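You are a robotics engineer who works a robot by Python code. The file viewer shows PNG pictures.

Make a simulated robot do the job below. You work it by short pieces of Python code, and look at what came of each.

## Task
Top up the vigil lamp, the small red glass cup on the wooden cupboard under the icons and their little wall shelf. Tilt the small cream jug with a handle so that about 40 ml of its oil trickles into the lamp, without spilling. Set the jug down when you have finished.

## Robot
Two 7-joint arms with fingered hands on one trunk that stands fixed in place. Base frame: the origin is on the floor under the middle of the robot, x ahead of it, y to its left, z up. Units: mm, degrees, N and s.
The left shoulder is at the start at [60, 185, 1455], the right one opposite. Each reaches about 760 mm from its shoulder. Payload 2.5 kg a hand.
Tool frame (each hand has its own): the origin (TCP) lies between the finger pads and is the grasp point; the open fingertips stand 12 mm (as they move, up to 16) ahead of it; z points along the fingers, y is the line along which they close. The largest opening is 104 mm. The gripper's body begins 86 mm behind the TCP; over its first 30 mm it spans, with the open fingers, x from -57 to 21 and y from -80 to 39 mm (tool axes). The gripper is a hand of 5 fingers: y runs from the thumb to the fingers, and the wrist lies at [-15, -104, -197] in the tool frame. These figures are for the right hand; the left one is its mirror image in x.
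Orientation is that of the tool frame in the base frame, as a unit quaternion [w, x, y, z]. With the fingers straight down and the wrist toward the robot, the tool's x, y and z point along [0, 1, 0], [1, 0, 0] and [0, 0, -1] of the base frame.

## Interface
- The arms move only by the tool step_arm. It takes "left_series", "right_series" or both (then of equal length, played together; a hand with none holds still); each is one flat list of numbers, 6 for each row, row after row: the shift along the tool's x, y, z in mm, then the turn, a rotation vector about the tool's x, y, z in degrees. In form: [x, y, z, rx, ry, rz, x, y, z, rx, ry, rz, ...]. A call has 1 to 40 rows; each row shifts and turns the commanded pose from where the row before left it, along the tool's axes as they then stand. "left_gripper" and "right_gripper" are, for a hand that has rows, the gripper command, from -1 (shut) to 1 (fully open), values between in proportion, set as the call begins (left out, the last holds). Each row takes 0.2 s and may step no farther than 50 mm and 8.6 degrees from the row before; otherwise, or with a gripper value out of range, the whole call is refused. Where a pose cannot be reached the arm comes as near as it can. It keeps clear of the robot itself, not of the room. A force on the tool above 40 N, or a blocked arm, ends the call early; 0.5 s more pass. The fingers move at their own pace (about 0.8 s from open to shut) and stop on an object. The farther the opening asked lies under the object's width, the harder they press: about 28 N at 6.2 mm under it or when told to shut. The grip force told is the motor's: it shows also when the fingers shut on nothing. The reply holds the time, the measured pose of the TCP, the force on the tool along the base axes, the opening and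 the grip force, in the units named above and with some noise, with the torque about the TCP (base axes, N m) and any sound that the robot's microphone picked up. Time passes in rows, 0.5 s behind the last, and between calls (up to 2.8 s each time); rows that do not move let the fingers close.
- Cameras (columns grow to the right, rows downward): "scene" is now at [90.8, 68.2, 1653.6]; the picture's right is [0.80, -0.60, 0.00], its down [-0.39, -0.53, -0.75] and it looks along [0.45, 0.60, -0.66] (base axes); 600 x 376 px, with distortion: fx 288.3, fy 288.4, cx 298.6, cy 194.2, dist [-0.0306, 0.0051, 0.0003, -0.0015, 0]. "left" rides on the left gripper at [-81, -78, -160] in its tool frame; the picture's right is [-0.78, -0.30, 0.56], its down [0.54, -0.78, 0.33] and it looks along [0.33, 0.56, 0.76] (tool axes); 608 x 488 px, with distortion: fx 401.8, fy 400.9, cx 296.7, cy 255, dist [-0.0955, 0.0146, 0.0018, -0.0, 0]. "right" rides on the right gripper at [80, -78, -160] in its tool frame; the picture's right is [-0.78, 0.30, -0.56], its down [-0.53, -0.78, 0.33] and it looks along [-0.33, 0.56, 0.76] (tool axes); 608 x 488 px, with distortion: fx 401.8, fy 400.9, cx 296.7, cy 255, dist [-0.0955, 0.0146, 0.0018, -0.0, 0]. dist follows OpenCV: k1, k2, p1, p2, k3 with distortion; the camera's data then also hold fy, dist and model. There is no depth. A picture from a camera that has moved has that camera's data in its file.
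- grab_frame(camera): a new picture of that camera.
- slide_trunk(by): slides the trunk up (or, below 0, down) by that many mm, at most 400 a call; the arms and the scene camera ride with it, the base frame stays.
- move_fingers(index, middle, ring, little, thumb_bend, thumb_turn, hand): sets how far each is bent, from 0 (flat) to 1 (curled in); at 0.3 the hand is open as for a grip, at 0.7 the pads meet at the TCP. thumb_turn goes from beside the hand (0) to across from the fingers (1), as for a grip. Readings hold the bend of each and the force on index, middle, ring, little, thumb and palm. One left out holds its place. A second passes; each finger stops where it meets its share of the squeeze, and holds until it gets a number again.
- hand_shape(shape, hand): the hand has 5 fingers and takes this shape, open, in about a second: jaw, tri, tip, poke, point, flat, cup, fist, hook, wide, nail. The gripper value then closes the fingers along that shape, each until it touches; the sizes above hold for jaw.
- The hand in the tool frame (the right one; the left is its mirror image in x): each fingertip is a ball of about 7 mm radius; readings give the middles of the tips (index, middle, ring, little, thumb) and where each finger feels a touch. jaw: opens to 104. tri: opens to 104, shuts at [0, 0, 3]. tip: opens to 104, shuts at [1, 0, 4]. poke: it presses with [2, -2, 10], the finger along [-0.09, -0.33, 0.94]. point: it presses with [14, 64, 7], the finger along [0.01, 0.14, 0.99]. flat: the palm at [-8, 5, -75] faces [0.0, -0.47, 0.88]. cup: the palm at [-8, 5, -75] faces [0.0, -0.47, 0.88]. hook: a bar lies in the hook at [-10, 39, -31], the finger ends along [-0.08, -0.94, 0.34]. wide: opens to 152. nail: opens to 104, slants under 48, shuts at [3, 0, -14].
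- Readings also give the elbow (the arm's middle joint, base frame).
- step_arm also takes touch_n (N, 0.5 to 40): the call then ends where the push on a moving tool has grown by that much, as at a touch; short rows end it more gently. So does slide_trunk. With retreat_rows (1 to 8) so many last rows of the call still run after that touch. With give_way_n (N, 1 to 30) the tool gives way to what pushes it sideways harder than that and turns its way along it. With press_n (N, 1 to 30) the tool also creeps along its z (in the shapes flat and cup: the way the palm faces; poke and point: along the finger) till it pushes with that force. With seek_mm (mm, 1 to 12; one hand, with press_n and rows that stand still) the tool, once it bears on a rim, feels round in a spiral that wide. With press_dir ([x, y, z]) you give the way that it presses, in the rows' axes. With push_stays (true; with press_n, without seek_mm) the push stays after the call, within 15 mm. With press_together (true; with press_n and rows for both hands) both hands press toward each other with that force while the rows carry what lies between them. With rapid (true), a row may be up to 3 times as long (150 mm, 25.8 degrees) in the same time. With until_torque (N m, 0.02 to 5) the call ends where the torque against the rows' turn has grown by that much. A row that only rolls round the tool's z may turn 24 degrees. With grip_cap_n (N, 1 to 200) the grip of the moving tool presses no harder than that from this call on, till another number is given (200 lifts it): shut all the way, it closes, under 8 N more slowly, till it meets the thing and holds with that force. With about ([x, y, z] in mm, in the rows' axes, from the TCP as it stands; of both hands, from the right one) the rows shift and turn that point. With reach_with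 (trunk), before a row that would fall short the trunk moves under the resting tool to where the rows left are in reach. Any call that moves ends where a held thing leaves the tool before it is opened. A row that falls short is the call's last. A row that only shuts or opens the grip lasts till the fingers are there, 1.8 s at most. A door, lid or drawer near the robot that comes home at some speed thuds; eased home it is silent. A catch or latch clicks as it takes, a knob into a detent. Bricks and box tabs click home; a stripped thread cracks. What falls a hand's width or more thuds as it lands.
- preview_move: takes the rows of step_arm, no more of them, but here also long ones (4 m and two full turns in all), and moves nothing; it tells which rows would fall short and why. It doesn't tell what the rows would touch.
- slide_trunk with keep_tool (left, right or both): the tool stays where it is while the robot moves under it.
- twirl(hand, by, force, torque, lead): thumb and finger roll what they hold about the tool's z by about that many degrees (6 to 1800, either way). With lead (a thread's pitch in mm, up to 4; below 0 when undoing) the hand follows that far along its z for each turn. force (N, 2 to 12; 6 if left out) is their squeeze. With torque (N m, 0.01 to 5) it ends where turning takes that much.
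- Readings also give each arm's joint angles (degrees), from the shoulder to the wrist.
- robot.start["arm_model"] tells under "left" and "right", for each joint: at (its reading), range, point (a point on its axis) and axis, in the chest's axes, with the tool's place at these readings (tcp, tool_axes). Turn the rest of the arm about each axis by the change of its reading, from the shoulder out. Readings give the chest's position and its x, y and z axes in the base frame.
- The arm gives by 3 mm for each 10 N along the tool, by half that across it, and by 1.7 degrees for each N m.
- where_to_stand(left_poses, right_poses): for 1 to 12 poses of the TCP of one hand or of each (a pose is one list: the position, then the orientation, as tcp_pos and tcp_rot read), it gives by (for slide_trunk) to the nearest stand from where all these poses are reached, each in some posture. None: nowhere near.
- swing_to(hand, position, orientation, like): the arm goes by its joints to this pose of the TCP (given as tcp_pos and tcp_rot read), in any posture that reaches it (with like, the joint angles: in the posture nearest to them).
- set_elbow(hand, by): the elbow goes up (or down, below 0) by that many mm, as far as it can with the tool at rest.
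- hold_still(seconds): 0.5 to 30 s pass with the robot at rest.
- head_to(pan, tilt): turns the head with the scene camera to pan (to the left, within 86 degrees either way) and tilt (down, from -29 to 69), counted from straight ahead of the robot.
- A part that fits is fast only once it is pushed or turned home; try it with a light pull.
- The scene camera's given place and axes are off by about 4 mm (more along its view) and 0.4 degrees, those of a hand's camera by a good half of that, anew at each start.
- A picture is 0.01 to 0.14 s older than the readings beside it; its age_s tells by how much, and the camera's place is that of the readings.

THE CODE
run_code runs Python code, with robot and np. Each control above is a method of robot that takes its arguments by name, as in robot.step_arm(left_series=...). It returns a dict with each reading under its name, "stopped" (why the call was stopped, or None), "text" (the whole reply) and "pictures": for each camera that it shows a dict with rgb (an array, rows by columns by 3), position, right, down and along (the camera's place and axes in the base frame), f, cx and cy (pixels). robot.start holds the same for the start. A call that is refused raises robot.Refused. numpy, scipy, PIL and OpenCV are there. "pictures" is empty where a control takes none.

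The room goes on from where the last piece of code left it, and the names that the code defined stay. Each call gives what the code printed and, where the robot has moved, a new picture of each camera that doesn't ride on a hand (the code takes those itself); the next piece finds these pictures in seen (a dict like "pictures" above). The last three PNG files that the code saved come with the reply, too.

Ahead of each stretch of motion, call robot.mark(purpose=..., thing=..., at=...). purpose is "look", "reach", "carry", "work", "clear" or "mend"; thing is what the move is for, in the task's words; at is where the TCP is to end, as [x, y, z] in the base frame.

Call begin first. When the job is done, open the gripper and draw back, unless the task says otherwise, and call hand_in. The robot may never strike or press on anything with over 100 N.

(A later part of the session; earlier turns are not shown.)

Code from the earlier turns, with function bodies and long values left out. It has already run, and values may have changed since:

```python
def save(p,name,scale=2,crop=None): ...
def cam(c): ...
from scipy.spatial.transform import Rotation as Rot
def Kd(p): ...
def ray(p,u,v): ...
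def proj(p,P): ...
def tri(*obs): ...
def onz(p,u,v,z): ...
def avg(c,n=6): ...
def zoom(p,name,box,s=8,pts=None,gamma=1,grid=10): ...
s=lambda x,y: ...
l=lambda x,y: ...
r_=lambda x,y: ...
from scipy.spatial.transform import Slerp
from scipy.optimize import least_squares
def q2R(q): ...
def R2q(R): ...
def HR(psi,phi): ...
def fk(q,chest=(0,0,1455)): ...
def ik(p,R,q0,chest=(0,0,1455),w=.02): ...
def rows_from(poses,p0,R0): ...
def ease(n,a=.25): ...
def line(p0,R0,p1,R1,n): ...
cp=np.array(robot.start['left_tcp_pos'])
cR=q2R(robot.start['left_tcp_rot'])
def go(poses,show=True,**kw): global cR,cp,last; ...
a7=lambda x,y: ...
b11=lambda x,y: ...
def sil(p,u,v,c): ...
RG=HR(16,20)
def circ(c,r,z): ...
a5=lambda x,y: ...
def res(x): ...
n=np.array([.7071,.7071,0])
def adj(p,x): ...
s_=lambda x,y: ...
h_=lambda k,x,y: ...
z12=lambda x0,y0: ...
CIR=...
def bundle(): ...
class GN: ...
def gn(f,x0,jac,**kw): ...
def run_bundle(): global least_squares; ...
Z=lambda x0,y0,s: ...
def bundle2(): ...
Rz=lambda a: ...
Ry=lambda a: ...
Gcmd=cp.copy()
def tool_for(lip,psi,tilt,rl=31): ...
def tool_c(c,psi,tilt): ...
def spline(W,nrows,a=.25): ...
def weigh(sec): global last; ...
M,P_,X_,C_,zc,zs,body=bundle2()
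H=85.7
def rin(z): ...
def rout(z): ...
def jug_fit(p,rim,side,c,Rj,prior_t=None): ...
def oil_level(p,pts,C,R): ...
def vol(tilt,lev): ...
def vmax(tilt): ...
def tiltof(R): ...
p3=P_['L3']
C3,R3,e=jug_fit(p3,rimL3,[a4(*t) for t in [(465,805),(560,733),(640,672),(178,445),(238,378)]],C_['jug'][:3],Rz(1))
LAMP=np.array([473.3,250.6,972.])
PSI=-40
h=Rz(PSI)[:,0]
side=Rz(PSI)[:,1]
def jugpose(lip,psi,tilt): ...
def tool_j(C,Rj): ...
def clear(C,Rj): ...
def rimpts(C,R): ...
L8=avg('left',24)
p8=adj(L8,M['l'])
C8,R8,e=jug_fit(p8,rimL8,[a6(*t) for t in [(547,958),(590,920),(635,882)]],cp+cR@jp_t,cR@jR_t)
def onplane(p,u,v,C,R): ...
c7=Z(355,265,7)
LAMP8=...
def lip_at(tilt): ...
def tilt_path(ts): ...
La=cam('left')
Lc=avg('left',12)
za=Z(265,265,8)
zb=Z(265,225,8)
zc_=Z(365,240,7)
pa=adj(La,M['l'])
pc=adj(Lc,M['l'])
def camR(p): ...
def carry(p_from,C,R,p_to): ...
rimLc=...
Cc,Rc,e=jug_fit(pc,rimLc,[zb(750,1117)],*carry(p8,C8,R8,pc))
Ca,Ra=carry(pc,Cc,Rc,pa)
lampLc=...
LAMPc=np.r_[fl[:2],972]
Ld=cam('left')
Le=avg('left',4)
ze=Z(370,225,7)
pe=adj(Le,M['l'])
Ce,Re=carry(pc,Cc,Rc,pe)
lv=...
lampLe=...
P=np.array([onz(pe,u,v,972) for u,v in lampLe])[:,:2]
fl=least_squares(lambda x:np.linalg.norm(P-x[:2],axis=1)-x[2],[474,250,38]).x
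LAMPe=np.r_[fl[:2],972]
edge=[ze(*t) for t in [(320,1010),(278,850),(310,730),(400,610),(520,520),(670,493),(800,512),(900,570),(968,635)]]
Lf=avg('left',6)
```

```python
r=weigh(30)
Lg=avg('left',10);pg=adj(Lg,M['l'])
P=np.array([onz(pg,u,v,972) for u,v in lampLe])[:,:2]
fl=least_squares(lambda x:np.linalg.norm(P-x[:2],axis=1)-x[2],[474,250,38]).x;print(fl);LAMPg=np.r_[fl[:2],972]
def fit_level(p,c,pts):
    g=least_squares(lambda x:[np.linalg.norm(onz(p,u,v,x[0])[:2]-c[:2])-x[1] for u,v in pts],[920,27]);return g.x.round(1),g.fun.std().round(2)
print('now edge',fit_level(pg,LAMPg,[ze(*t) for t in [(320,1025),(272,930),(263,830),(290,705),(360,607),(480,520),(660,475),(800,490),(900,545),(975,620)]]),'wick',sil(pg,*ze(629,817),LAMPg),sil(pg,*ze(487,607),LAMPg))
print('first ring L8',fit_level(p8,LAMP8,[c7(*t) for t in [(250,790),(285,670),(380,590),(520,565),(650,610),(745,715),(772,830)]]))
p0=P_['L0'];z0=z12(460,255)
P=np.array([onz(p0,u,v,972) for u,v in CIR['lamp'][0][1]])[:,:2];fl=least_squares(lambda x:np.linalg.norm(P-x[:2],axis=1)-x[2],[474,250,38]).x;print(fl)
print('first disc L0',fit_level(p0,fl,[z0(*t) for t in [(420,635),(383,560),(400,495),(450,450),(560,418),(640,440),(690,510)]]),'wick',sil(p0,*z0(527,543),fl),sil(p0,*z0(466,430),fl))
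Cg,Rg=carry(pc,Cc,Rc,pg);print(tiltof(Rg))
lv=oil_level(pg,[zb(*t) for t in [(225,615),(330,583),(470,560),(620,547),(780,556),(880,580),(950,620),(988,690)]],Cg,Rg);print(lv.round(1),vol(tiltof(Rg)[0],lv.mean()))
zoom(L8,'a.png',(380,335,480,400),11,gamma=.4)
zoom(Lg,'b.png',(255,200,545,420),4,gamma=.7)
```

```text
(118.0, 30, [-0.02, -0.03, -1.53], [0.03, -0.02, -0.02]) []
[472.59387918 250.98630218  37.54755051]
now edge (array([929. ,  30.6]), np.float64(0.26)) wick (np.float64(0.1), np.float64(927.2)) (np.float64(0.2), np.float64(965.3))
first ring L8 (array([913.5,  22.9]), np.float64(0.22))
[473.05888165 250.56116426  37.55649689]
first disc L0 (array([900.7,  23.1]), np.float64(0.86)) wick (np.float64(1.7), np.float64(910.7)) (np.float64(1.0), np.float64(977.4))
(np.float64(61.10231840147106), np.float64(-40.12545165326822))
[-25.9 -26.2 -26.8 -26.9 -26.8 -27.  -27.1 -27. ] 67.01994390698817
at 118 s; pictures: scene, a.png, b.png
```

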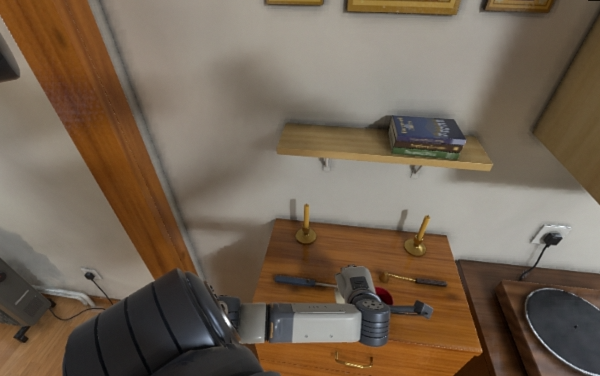

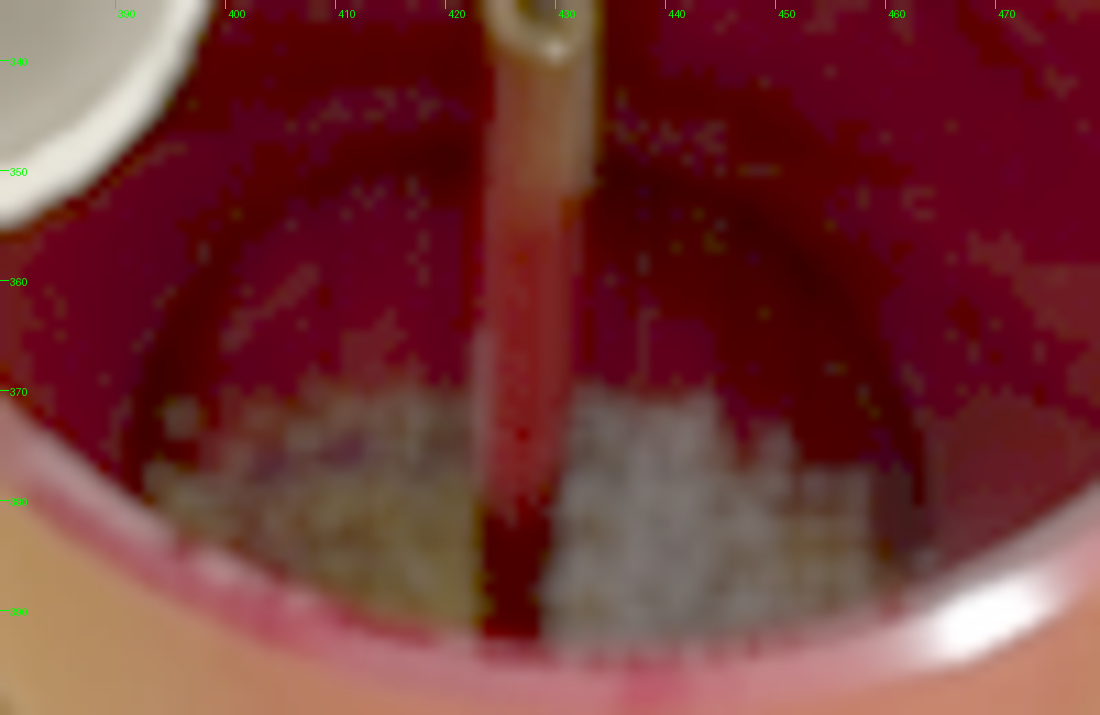

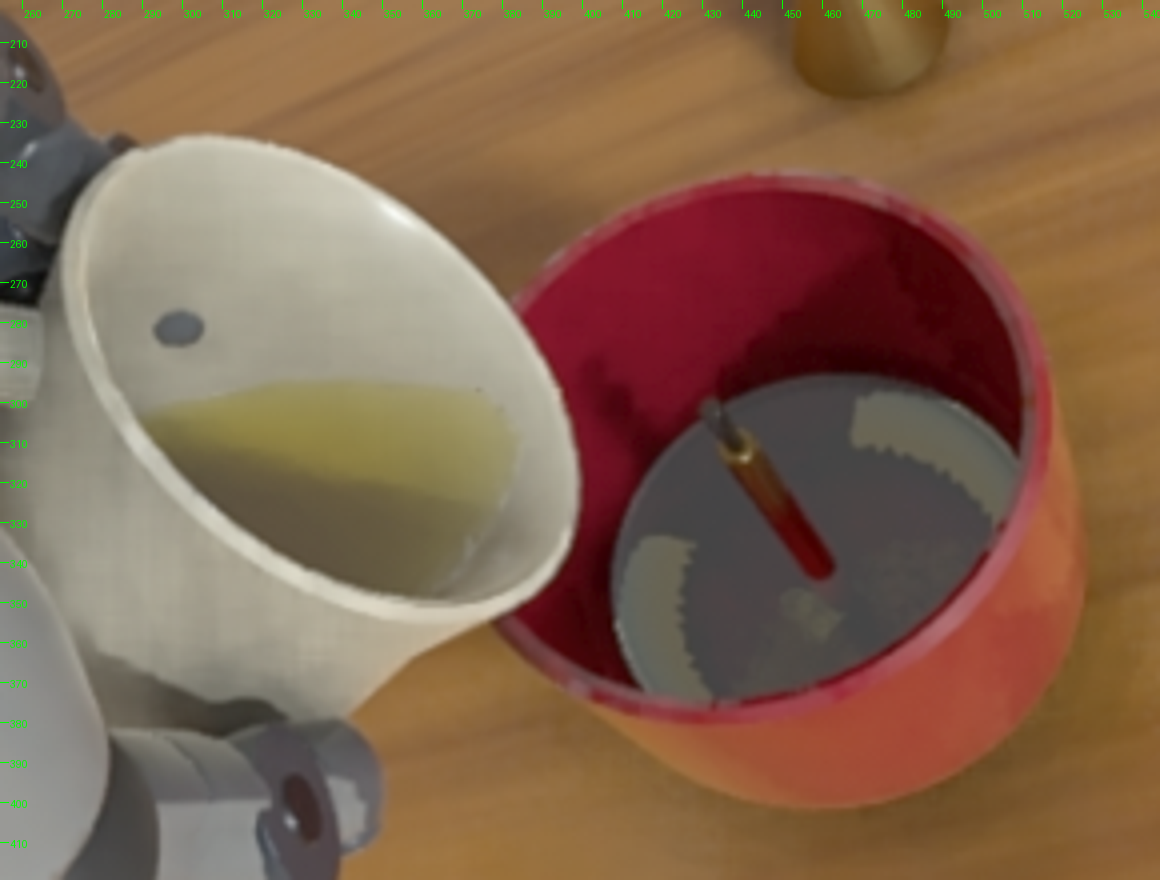

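```python
zoom(Lg,'b.png',(265,225,410,365),8,gamma=1)
zoom(Lg,'c.png',(370,225,530,400),7,gamma=.5)
```

```text
at 118 s; pictures: b.png, c.png
```

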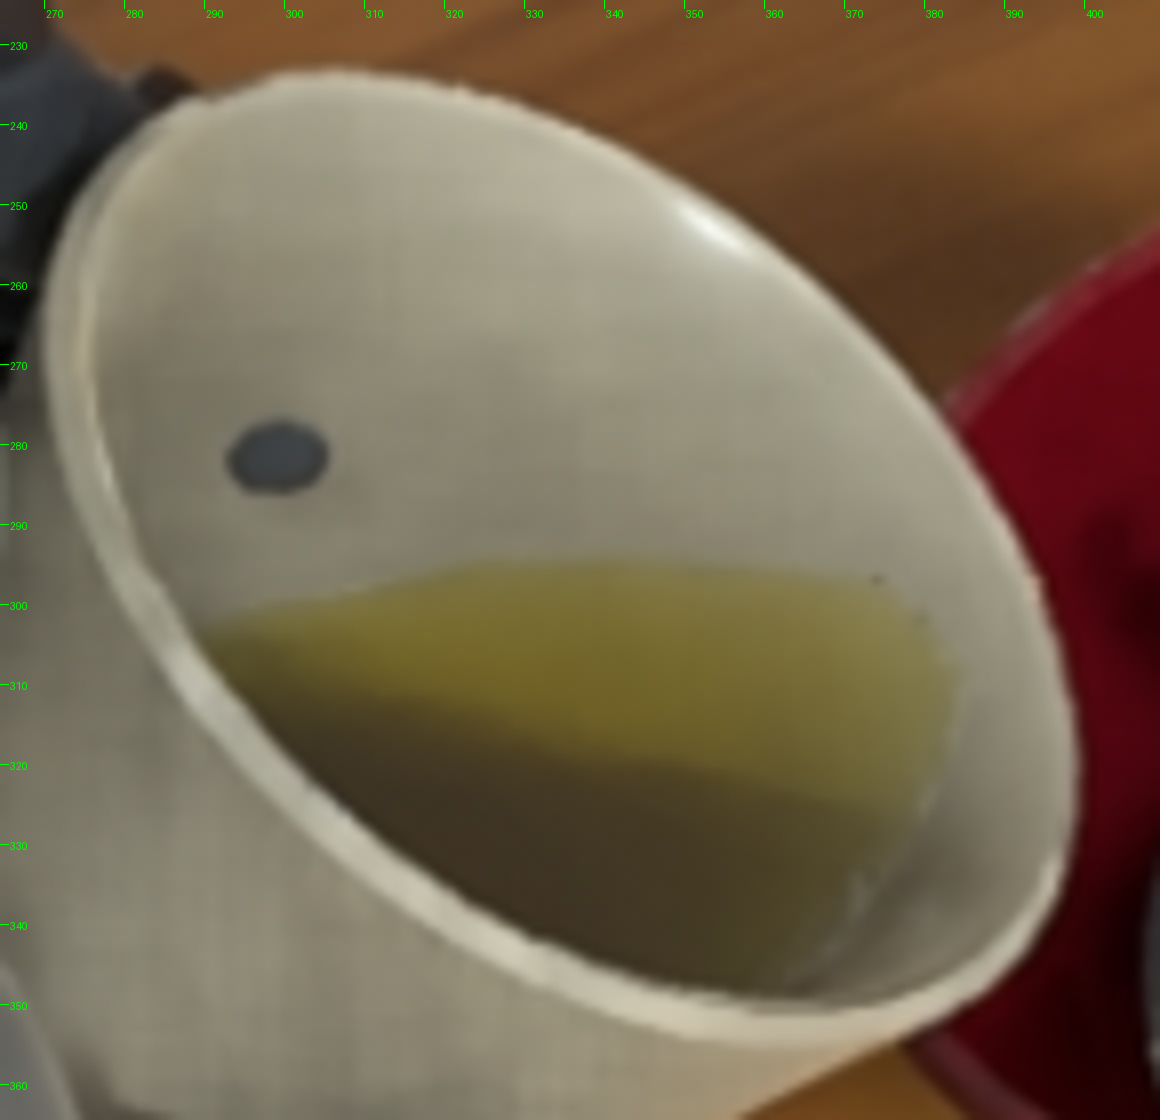

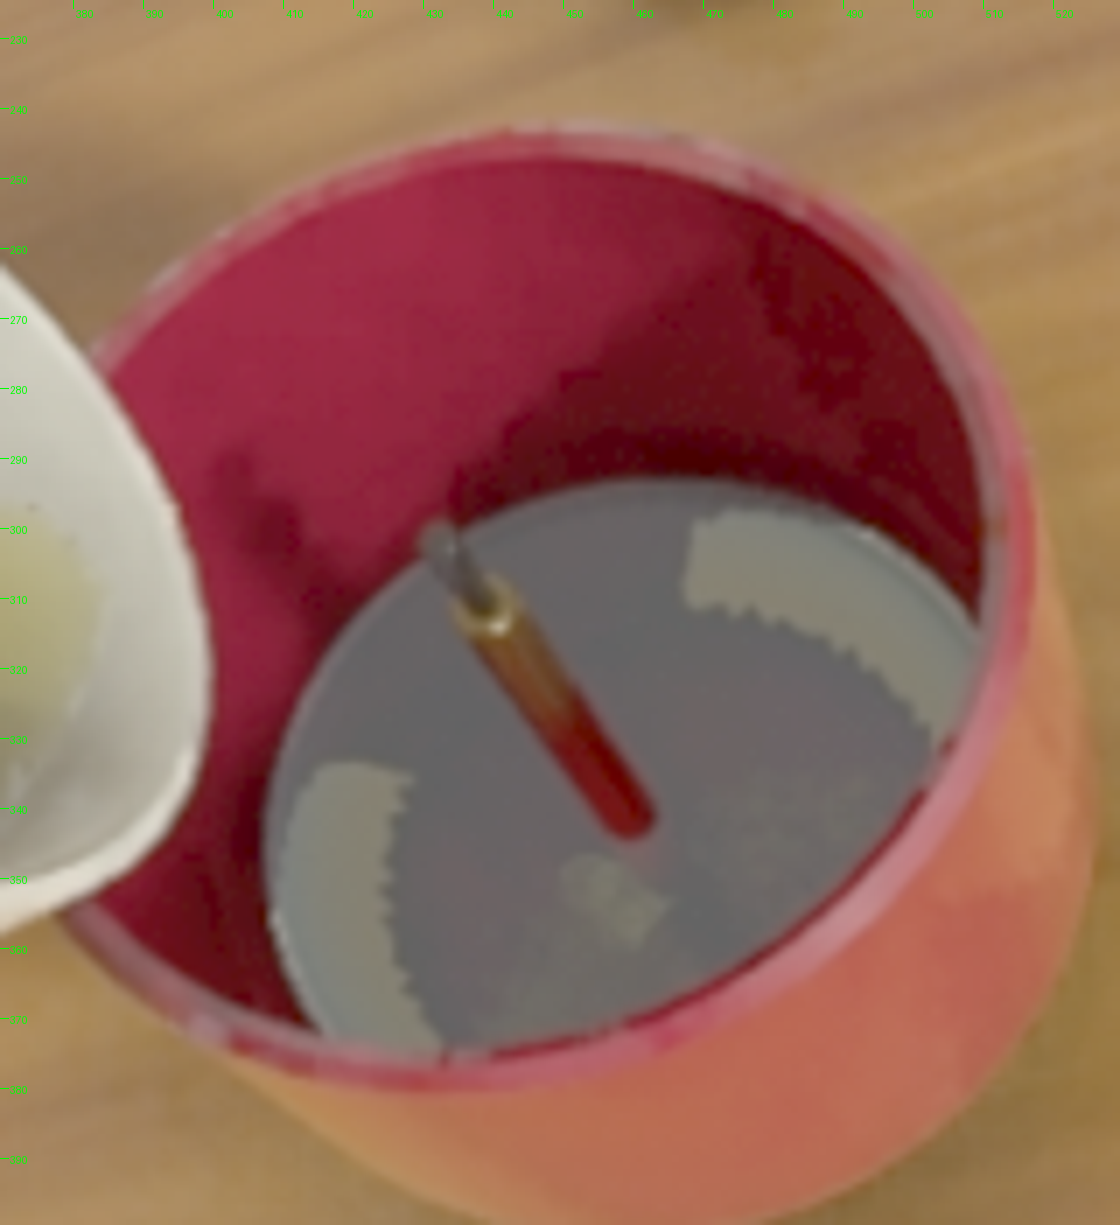

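```python
robot.mark(purpose='work',thing='pour oil from the jug into the vigil lamp',at=tilt_path([64.1])[0][0].round().tolist())
r=go(tilt_path(np.linspace(62.3,64.1,5)[1:]));Lh=cam('left')
r=weigh(4)
Li=avg('left',3)
zoom(Lh,'a.png',(255,200,545,420),4,gamma=.7)
zoom(Li,'b.png',(265,225,410,365),8,gamma=1)
zoom(Li,'c.png',(370,225,530,400),7,gamma=.5)
```

```text
t 119.0 stopped None pos [ 425.2  285.1 1004.4] err [-1.6 -0.1 -0.3] [-0.5  0.  -0.1]
 F [0.1, 0.7, -1.1] M [-0.02, -0.03, 0.0] w 45.3 grip 20.3 q [7.1, 30.4, -36.0, 95.3, -21.9, -83.5, 96.6]
(123.7, 4, [-0.06, 0.15, -1.63], [-0.03, 0.07, -0.02]) []
at 124 s; pictures: scene, a.png, b.png, c.png
```

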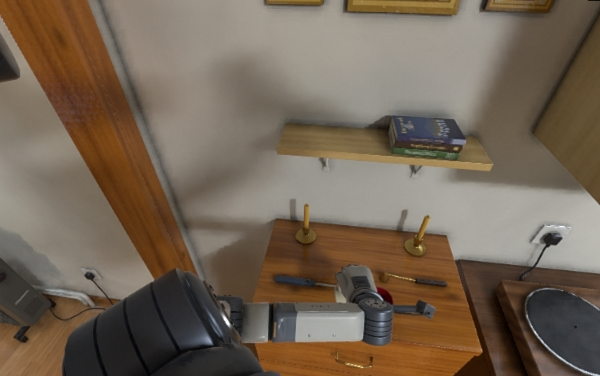

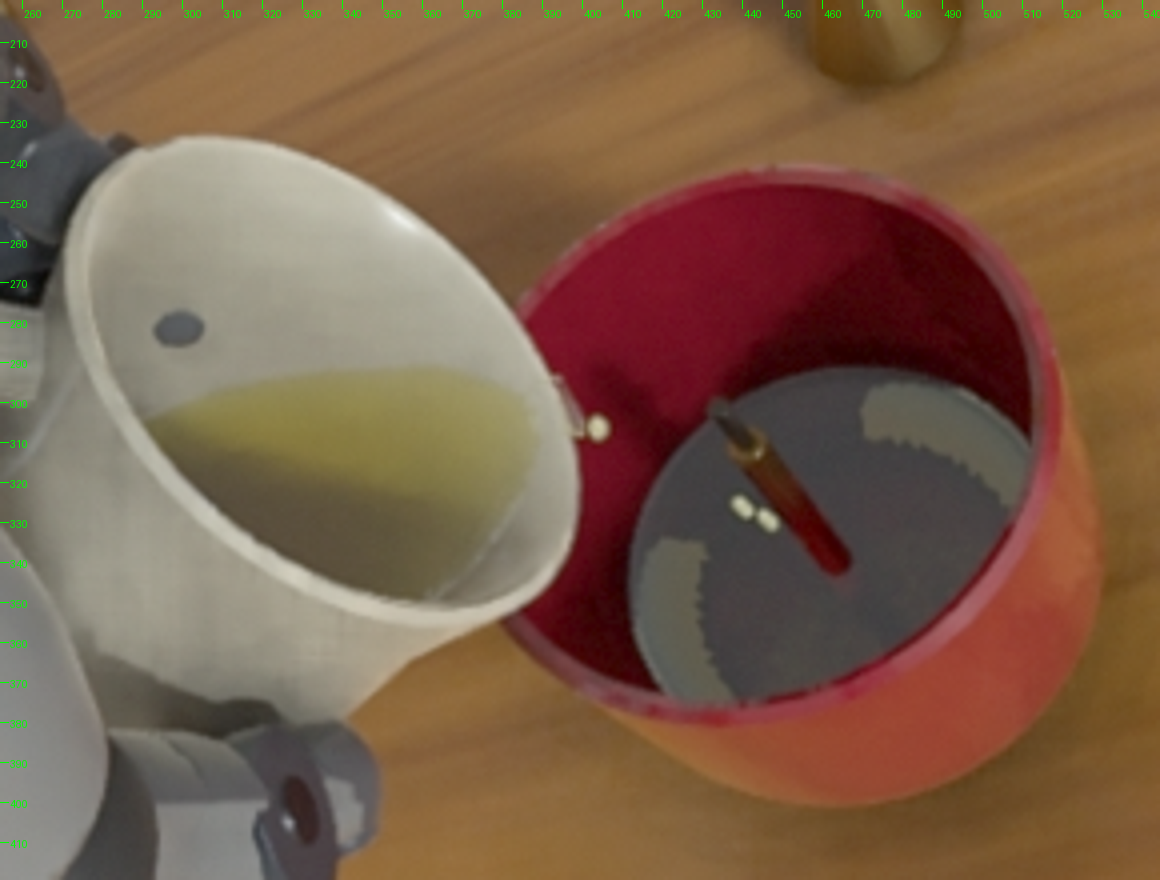

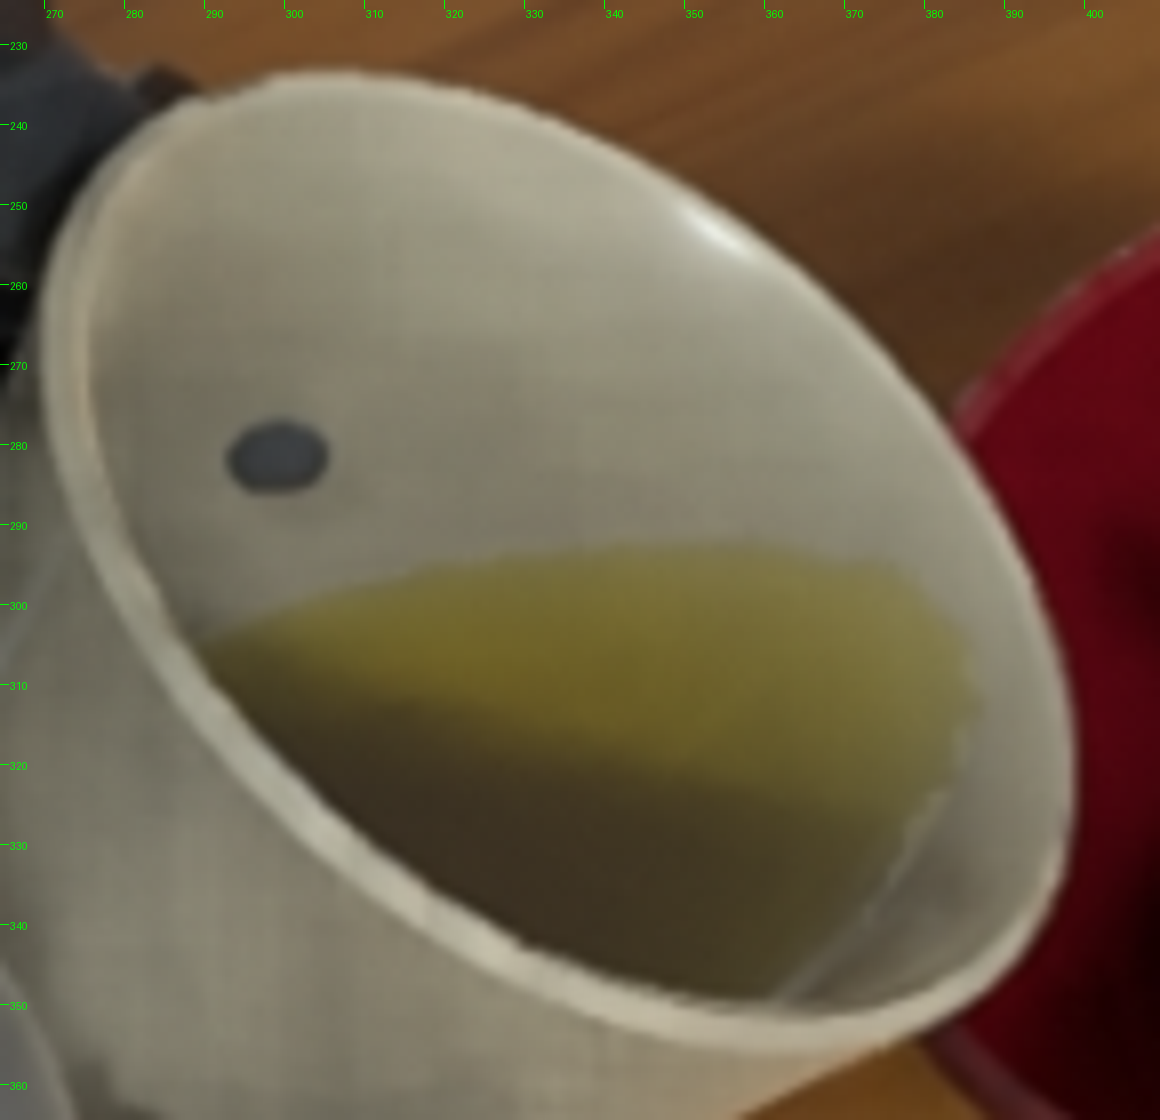

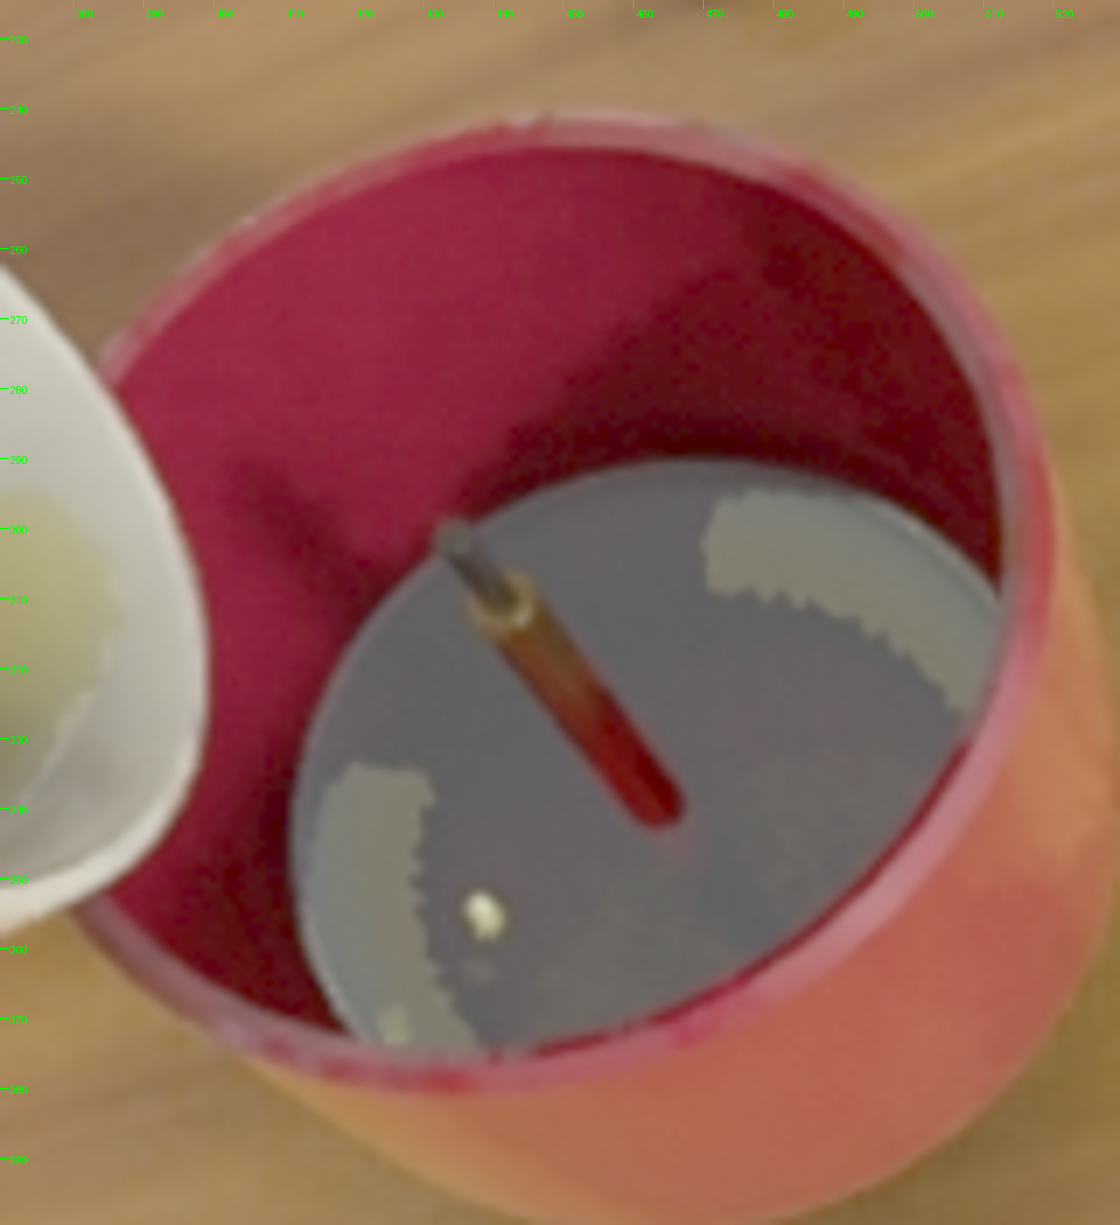

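```python
pi_=adj(Li,M['l'])
lampLi=[ze(*t) for t in [(100,348),(215,242),(385,148),(580,110),(760,142),(905,232),(1012,370),(1056,520),(1038,685),(972,825),(845,958),(675,1050),(470,1094),(320,1078),(175,1015),(72,925)]]
P=np.array([onz(pi_,u,v,972) for u,v in lampLi])[:,:2]
fl=least_squares(lambda x:np.linalg.norm(P-x[:2],axis=1)-x[2],[474,250,38]).x;print(fl);LAMPi=np.r_[fl[:2],972]
print('now edge',fit_level(pi_,LAMPi,[ze(*t) for t in [(343,1020),(298,925),(289,825),(315,695),(385,597),(500,508),(680,456),(820,470),(920,522),(998,600)]]),'wick',sil(pi_,*ze(657,805),LAMPi),sil(pi_,*ze(503,603),LAMPi))
rimLi=[zb(*t) for t in [(40,330),(65,215),(128,133),(230,88),(340,70),(480,92),(620,150),(760,240),(890,362),(990,492),(1050,625),(1076,770),(1058,895),(1000,982),(900,1036),(770,1054),(630,1033),(480,972),(320,862),(180,705),(85,540),(48,420)]]
Ci,Ri,e=jug_fit(pi_,rimLi,[zb(740,1117)],*carry(pc,Cc,Rc,pi_));print(Ci,tiltof(Ri),e,tiltof(carry(pc,Cc,Rc,pi_)[1]))
lv=oil_level(pi_,[zb(*t) for t in [(230,628),(330,592),(470,562),(620,543),(780,543),(890,568),(955,625),(980,700)]],Ci,Ri);print(lv.round(1),vol(tiltof(Ri)[0],lv.mean()))
# jug pose relative to where it stood (L3) as seen by the same camera
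C3i,R3i=carry(pi_,Ci,Ri,p3)
print('held pose replayed at grasp pose:',C3i.round(1),tiltof(R3i),'stood',C3.round(1),'foot',(C3i-R3i[:,2]*H).round(1))
```

```text
[473.51470408 249.19550184  37.67715525]
now edge (array([929.8,  30.7]), np.float64(0.26)) wick (np.float64(0.1), np.float64(928.0)) (np.float64(0.1), np.float64(965.5))
[ 448.78641737  263.04675343 1022.18814799] (np.float64(62.52306978145182), np.float64(-40.000349437309)) 0.3592448435529748 (np.float64(62.77176325035187), np.float64(-40.14993070871804))
[-26.3 -26.2 -26.6 -26.5 -26.5 -26.9 -27.3 -27.4] 63.0478481416513
held pose replayed at grasp pose: [ 592.3  514.6 1365.7] (np.float64(5.222445049305255), np.float64(-174.92840719910384)) stood [ 595.8  517.6 1365.8] foot [ 600.   515.3 1280.4]
at 124 s; pictures: none, as the robot has not moved
```

```python
jp_t=RG.T@(C3i-Gcmd);jR_t=RG.T@R3i
Cn,Rn=cp+cR@jp_t,cR@jR_t;t0=tiltof(Rn)[0];lip0=Cn+Rn@[31,0,0];print(tiltof(Rn),lip0,clear(Cn,Rn))
C1,R1=jugpose(LAMP-h*20-side*4+[0,0,58],PSI,28)
jp=[]
for s_e in ease(10):
    R=Slerp([0,1],Rot.from_matrix([Rn,R1]))(min(s_e,1)).as_matrix();lip=lip0+(C1+R1@[31,0,0]-lip0)*s_e
    jp.append((lip-R@[31,0,0],R))
print([round(clear(*a),1) for a in jp])
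assert min(clear(*a) for a in jp)>6
path=[tool_j(*a) for a in jp]
robot.mark(purpose='work',thing='tilt the jug back over the vigil lamp',at=path[-1][0].round().tolist())
r=go(path)
Lj=avg('left',6);save(Lj,'l.png',2)
```

```text
(np.float64(63.04749253466836), np.float64(-39.90704650680163)) [458.5753083  254.20763672 993.30967714] 10.148868427119002
[np.float64(10.7), np.float64(12.0), np.float64(13.6), np.float64(14.8), np.float64(15.5), np.float64(15.6), np.float64(15.3), np.float64(14.4), np.float64(13.4), np.float64(12.8)]
t 126.1 stopped None pos [ 424.8  291.2 1013.2] err [-0.   0.7 -0.7] [-0.1 -0.  -0.2]
 F [0.7, -0.9, -2.2] M [-0.02, -0.01, -0.01] w 45.3 grip 20.4 q [-12.7, 38.6, -24.9, 101.1, -32.5, -51.0, 132.7]
at 126 s; pictures: scene, l.png
```

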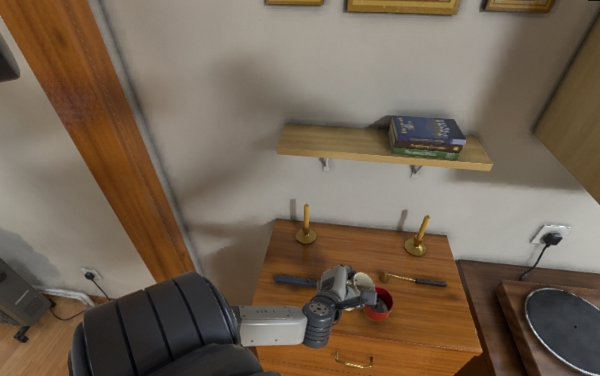

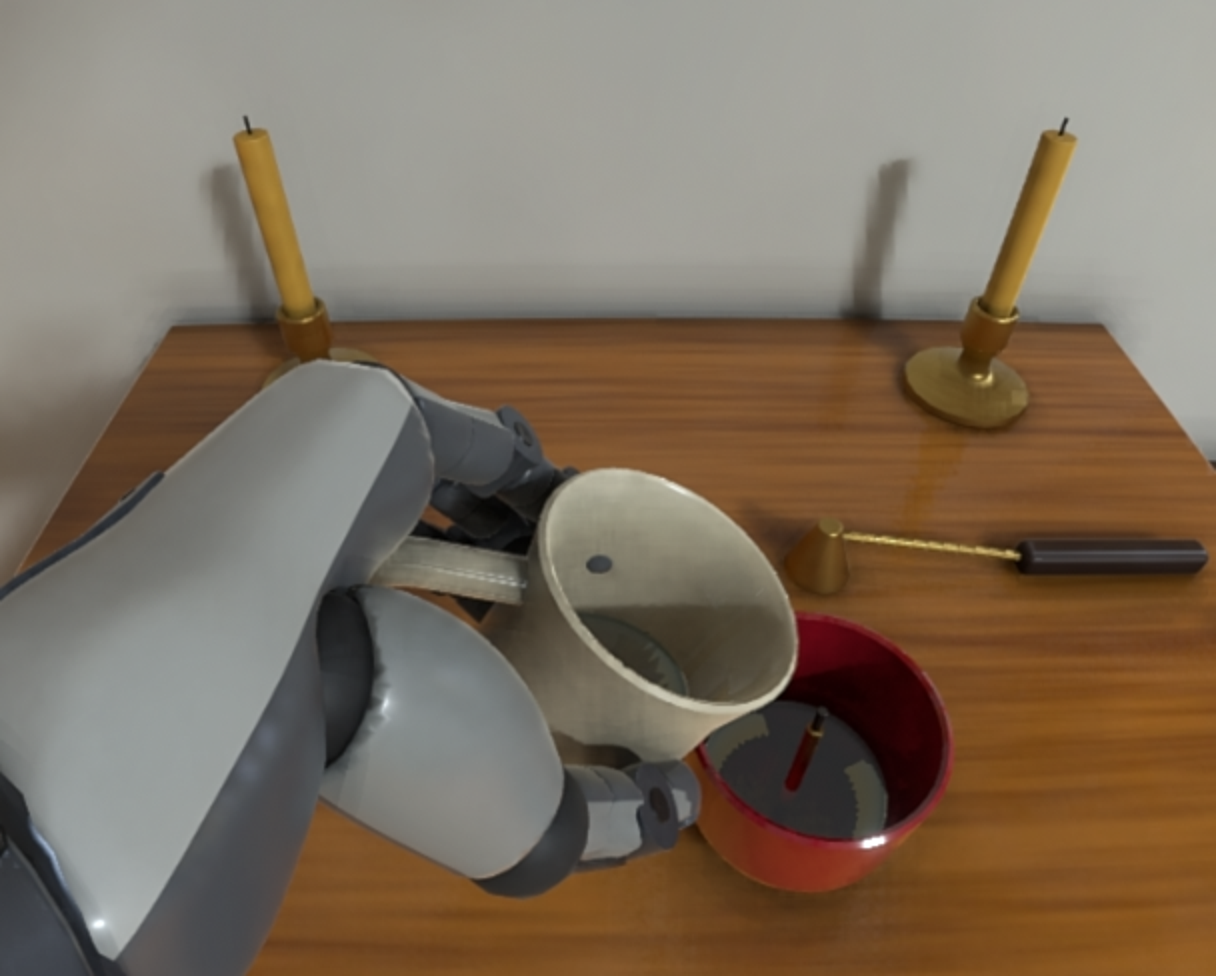

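```python
pj=adj(Lj,M['l']);Cj,Rj=carry(pi_,Ci,Ri,pj);print(tiltof(Rj))
zoom(Lj,'b.png',(265,225,410,365),8,pts=proj(pj,rimpts(Cj,Rj)),gamma=.9)
lv=oil_level(pj,[(x/2-.25,y/2-.25) for x,y in [(590,613),(620,620),(650,637),(675,660),(688,688)]],Cj,Rj);print(lv.round(1),vol(tiltof(Rj)[0],lv.mean()))
HOME=np.array([593.,514.8,1365.8])
Cn,Rn=cp+cR@jp_t,cR@jR_t
W=[[*Cn,PSI,tiltof(Rn)[0]],[425,297,1110,-38,18],[445,338,1260,-27,5],[487,388,1372,-14,0],[548,466,1388,-3,0],[*(HOME+[-3,-3,14]),1,0],[*(HOME+[0,0,6]),1,0]]
ws=spline(W,32);jp=[(w[:3],Rz(w[3])@Ry(w[4])) for w in ws];path=[tool_j(*a) for a in jp]
print([round(clear(*a)) for a in jp[:10]])
print([(round(w[:3]@n),round(w[2]-H)) for w in ws[12:]])
print(robot.preview_move(left_series=rows_from(path,cp,cR))['text'])
```

```text
(np.float64(27.713230731563996), np.float64(-40.33470785162602))
[-46.5 -46.5 -47.  -46.4 -46.2] 70.67435784601575
[15, 18, 22, 27, 34, 45, 61, 80, 99, 119]
[(545, 1152), (552, 1171), (560, 1190), (568, 1212), (578, 1234), (588, 1254), (600, 1271), (612, 1283), (627, 1289), (645, 1294), (666, 1298), (688, 1301), (710, 1302), (730, 1302), (748, 1301), (763, 1299), (773, 1296), (779, 1294), (782, 1290), (783, 1286)]
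every row is in reach
left fingertips at the last pose, as now bent (base frame): [[592.0, 550.0, 1341.0], [584.0, 550.0, 1325.0], [574.0, 546.0, 1313.0], [559.0, 536.0, 1303.0], [606.0, 487.0, 1336.0]]
at 126 s; pictures: scene, b.png
```

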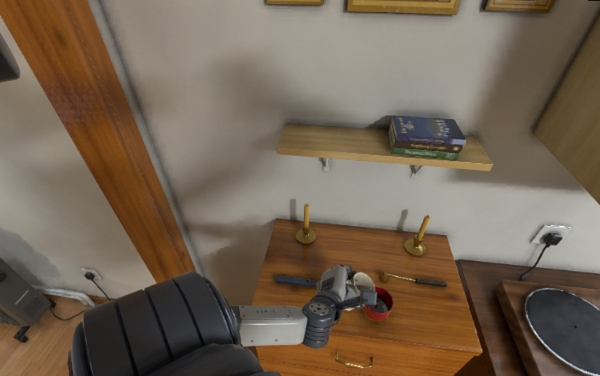

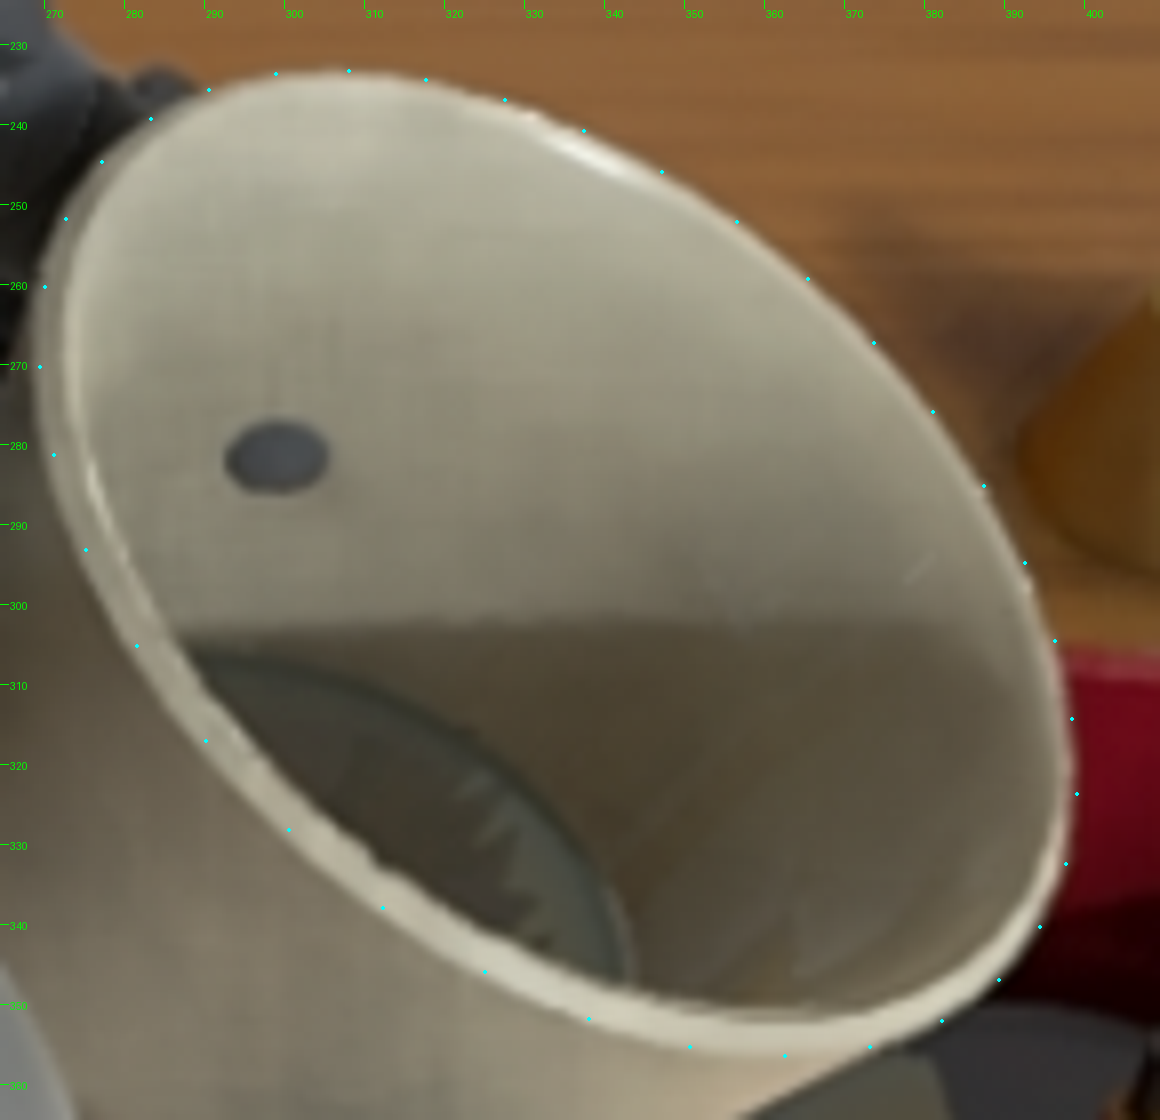

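```python
robot.mark(purpose='carry',thing='small cream jug back to the wall shelf',at=tool_j(HOME,Rz(1))[0].round().tolist())
r=go(path)
Lk=avg('left',8);pk=adj(Lk,M['l']);Ck,Rk=carry(pi_,Ci,Ri,pk);print(Ck,tiltof(Rk))
zoom(Lk,'b.png',(265,225,410,365),8,pts=proj(pk,rimpts(Ck,Rk)),gamma=.9)
save(Lk,'l.png',2)
Sk=avg('scene',8);zoom(Sk,'s.png',(240,205,490,365),5)
```

```text
t 132.9 stopped None pos [ 594.6  519.3 1335.8] err [ 0.9  1.1 -1.7] [-0.1  0.  -0.2]
 F [0.1, -0.6, -0.9] M [-0.02, 0.0, 0.01] w 45.0 grip 20.1 q [39.7, 45.6, -16.0, 81.3, -10.3, -72.3, 131.3]
[ 592.99119756  515.74993569 1371.19864023] (np.float64(0.09884459620257102), np.float64(-69.62604204642273))
at 133 s; pictures: scene, b.png, l.png, s.png
```

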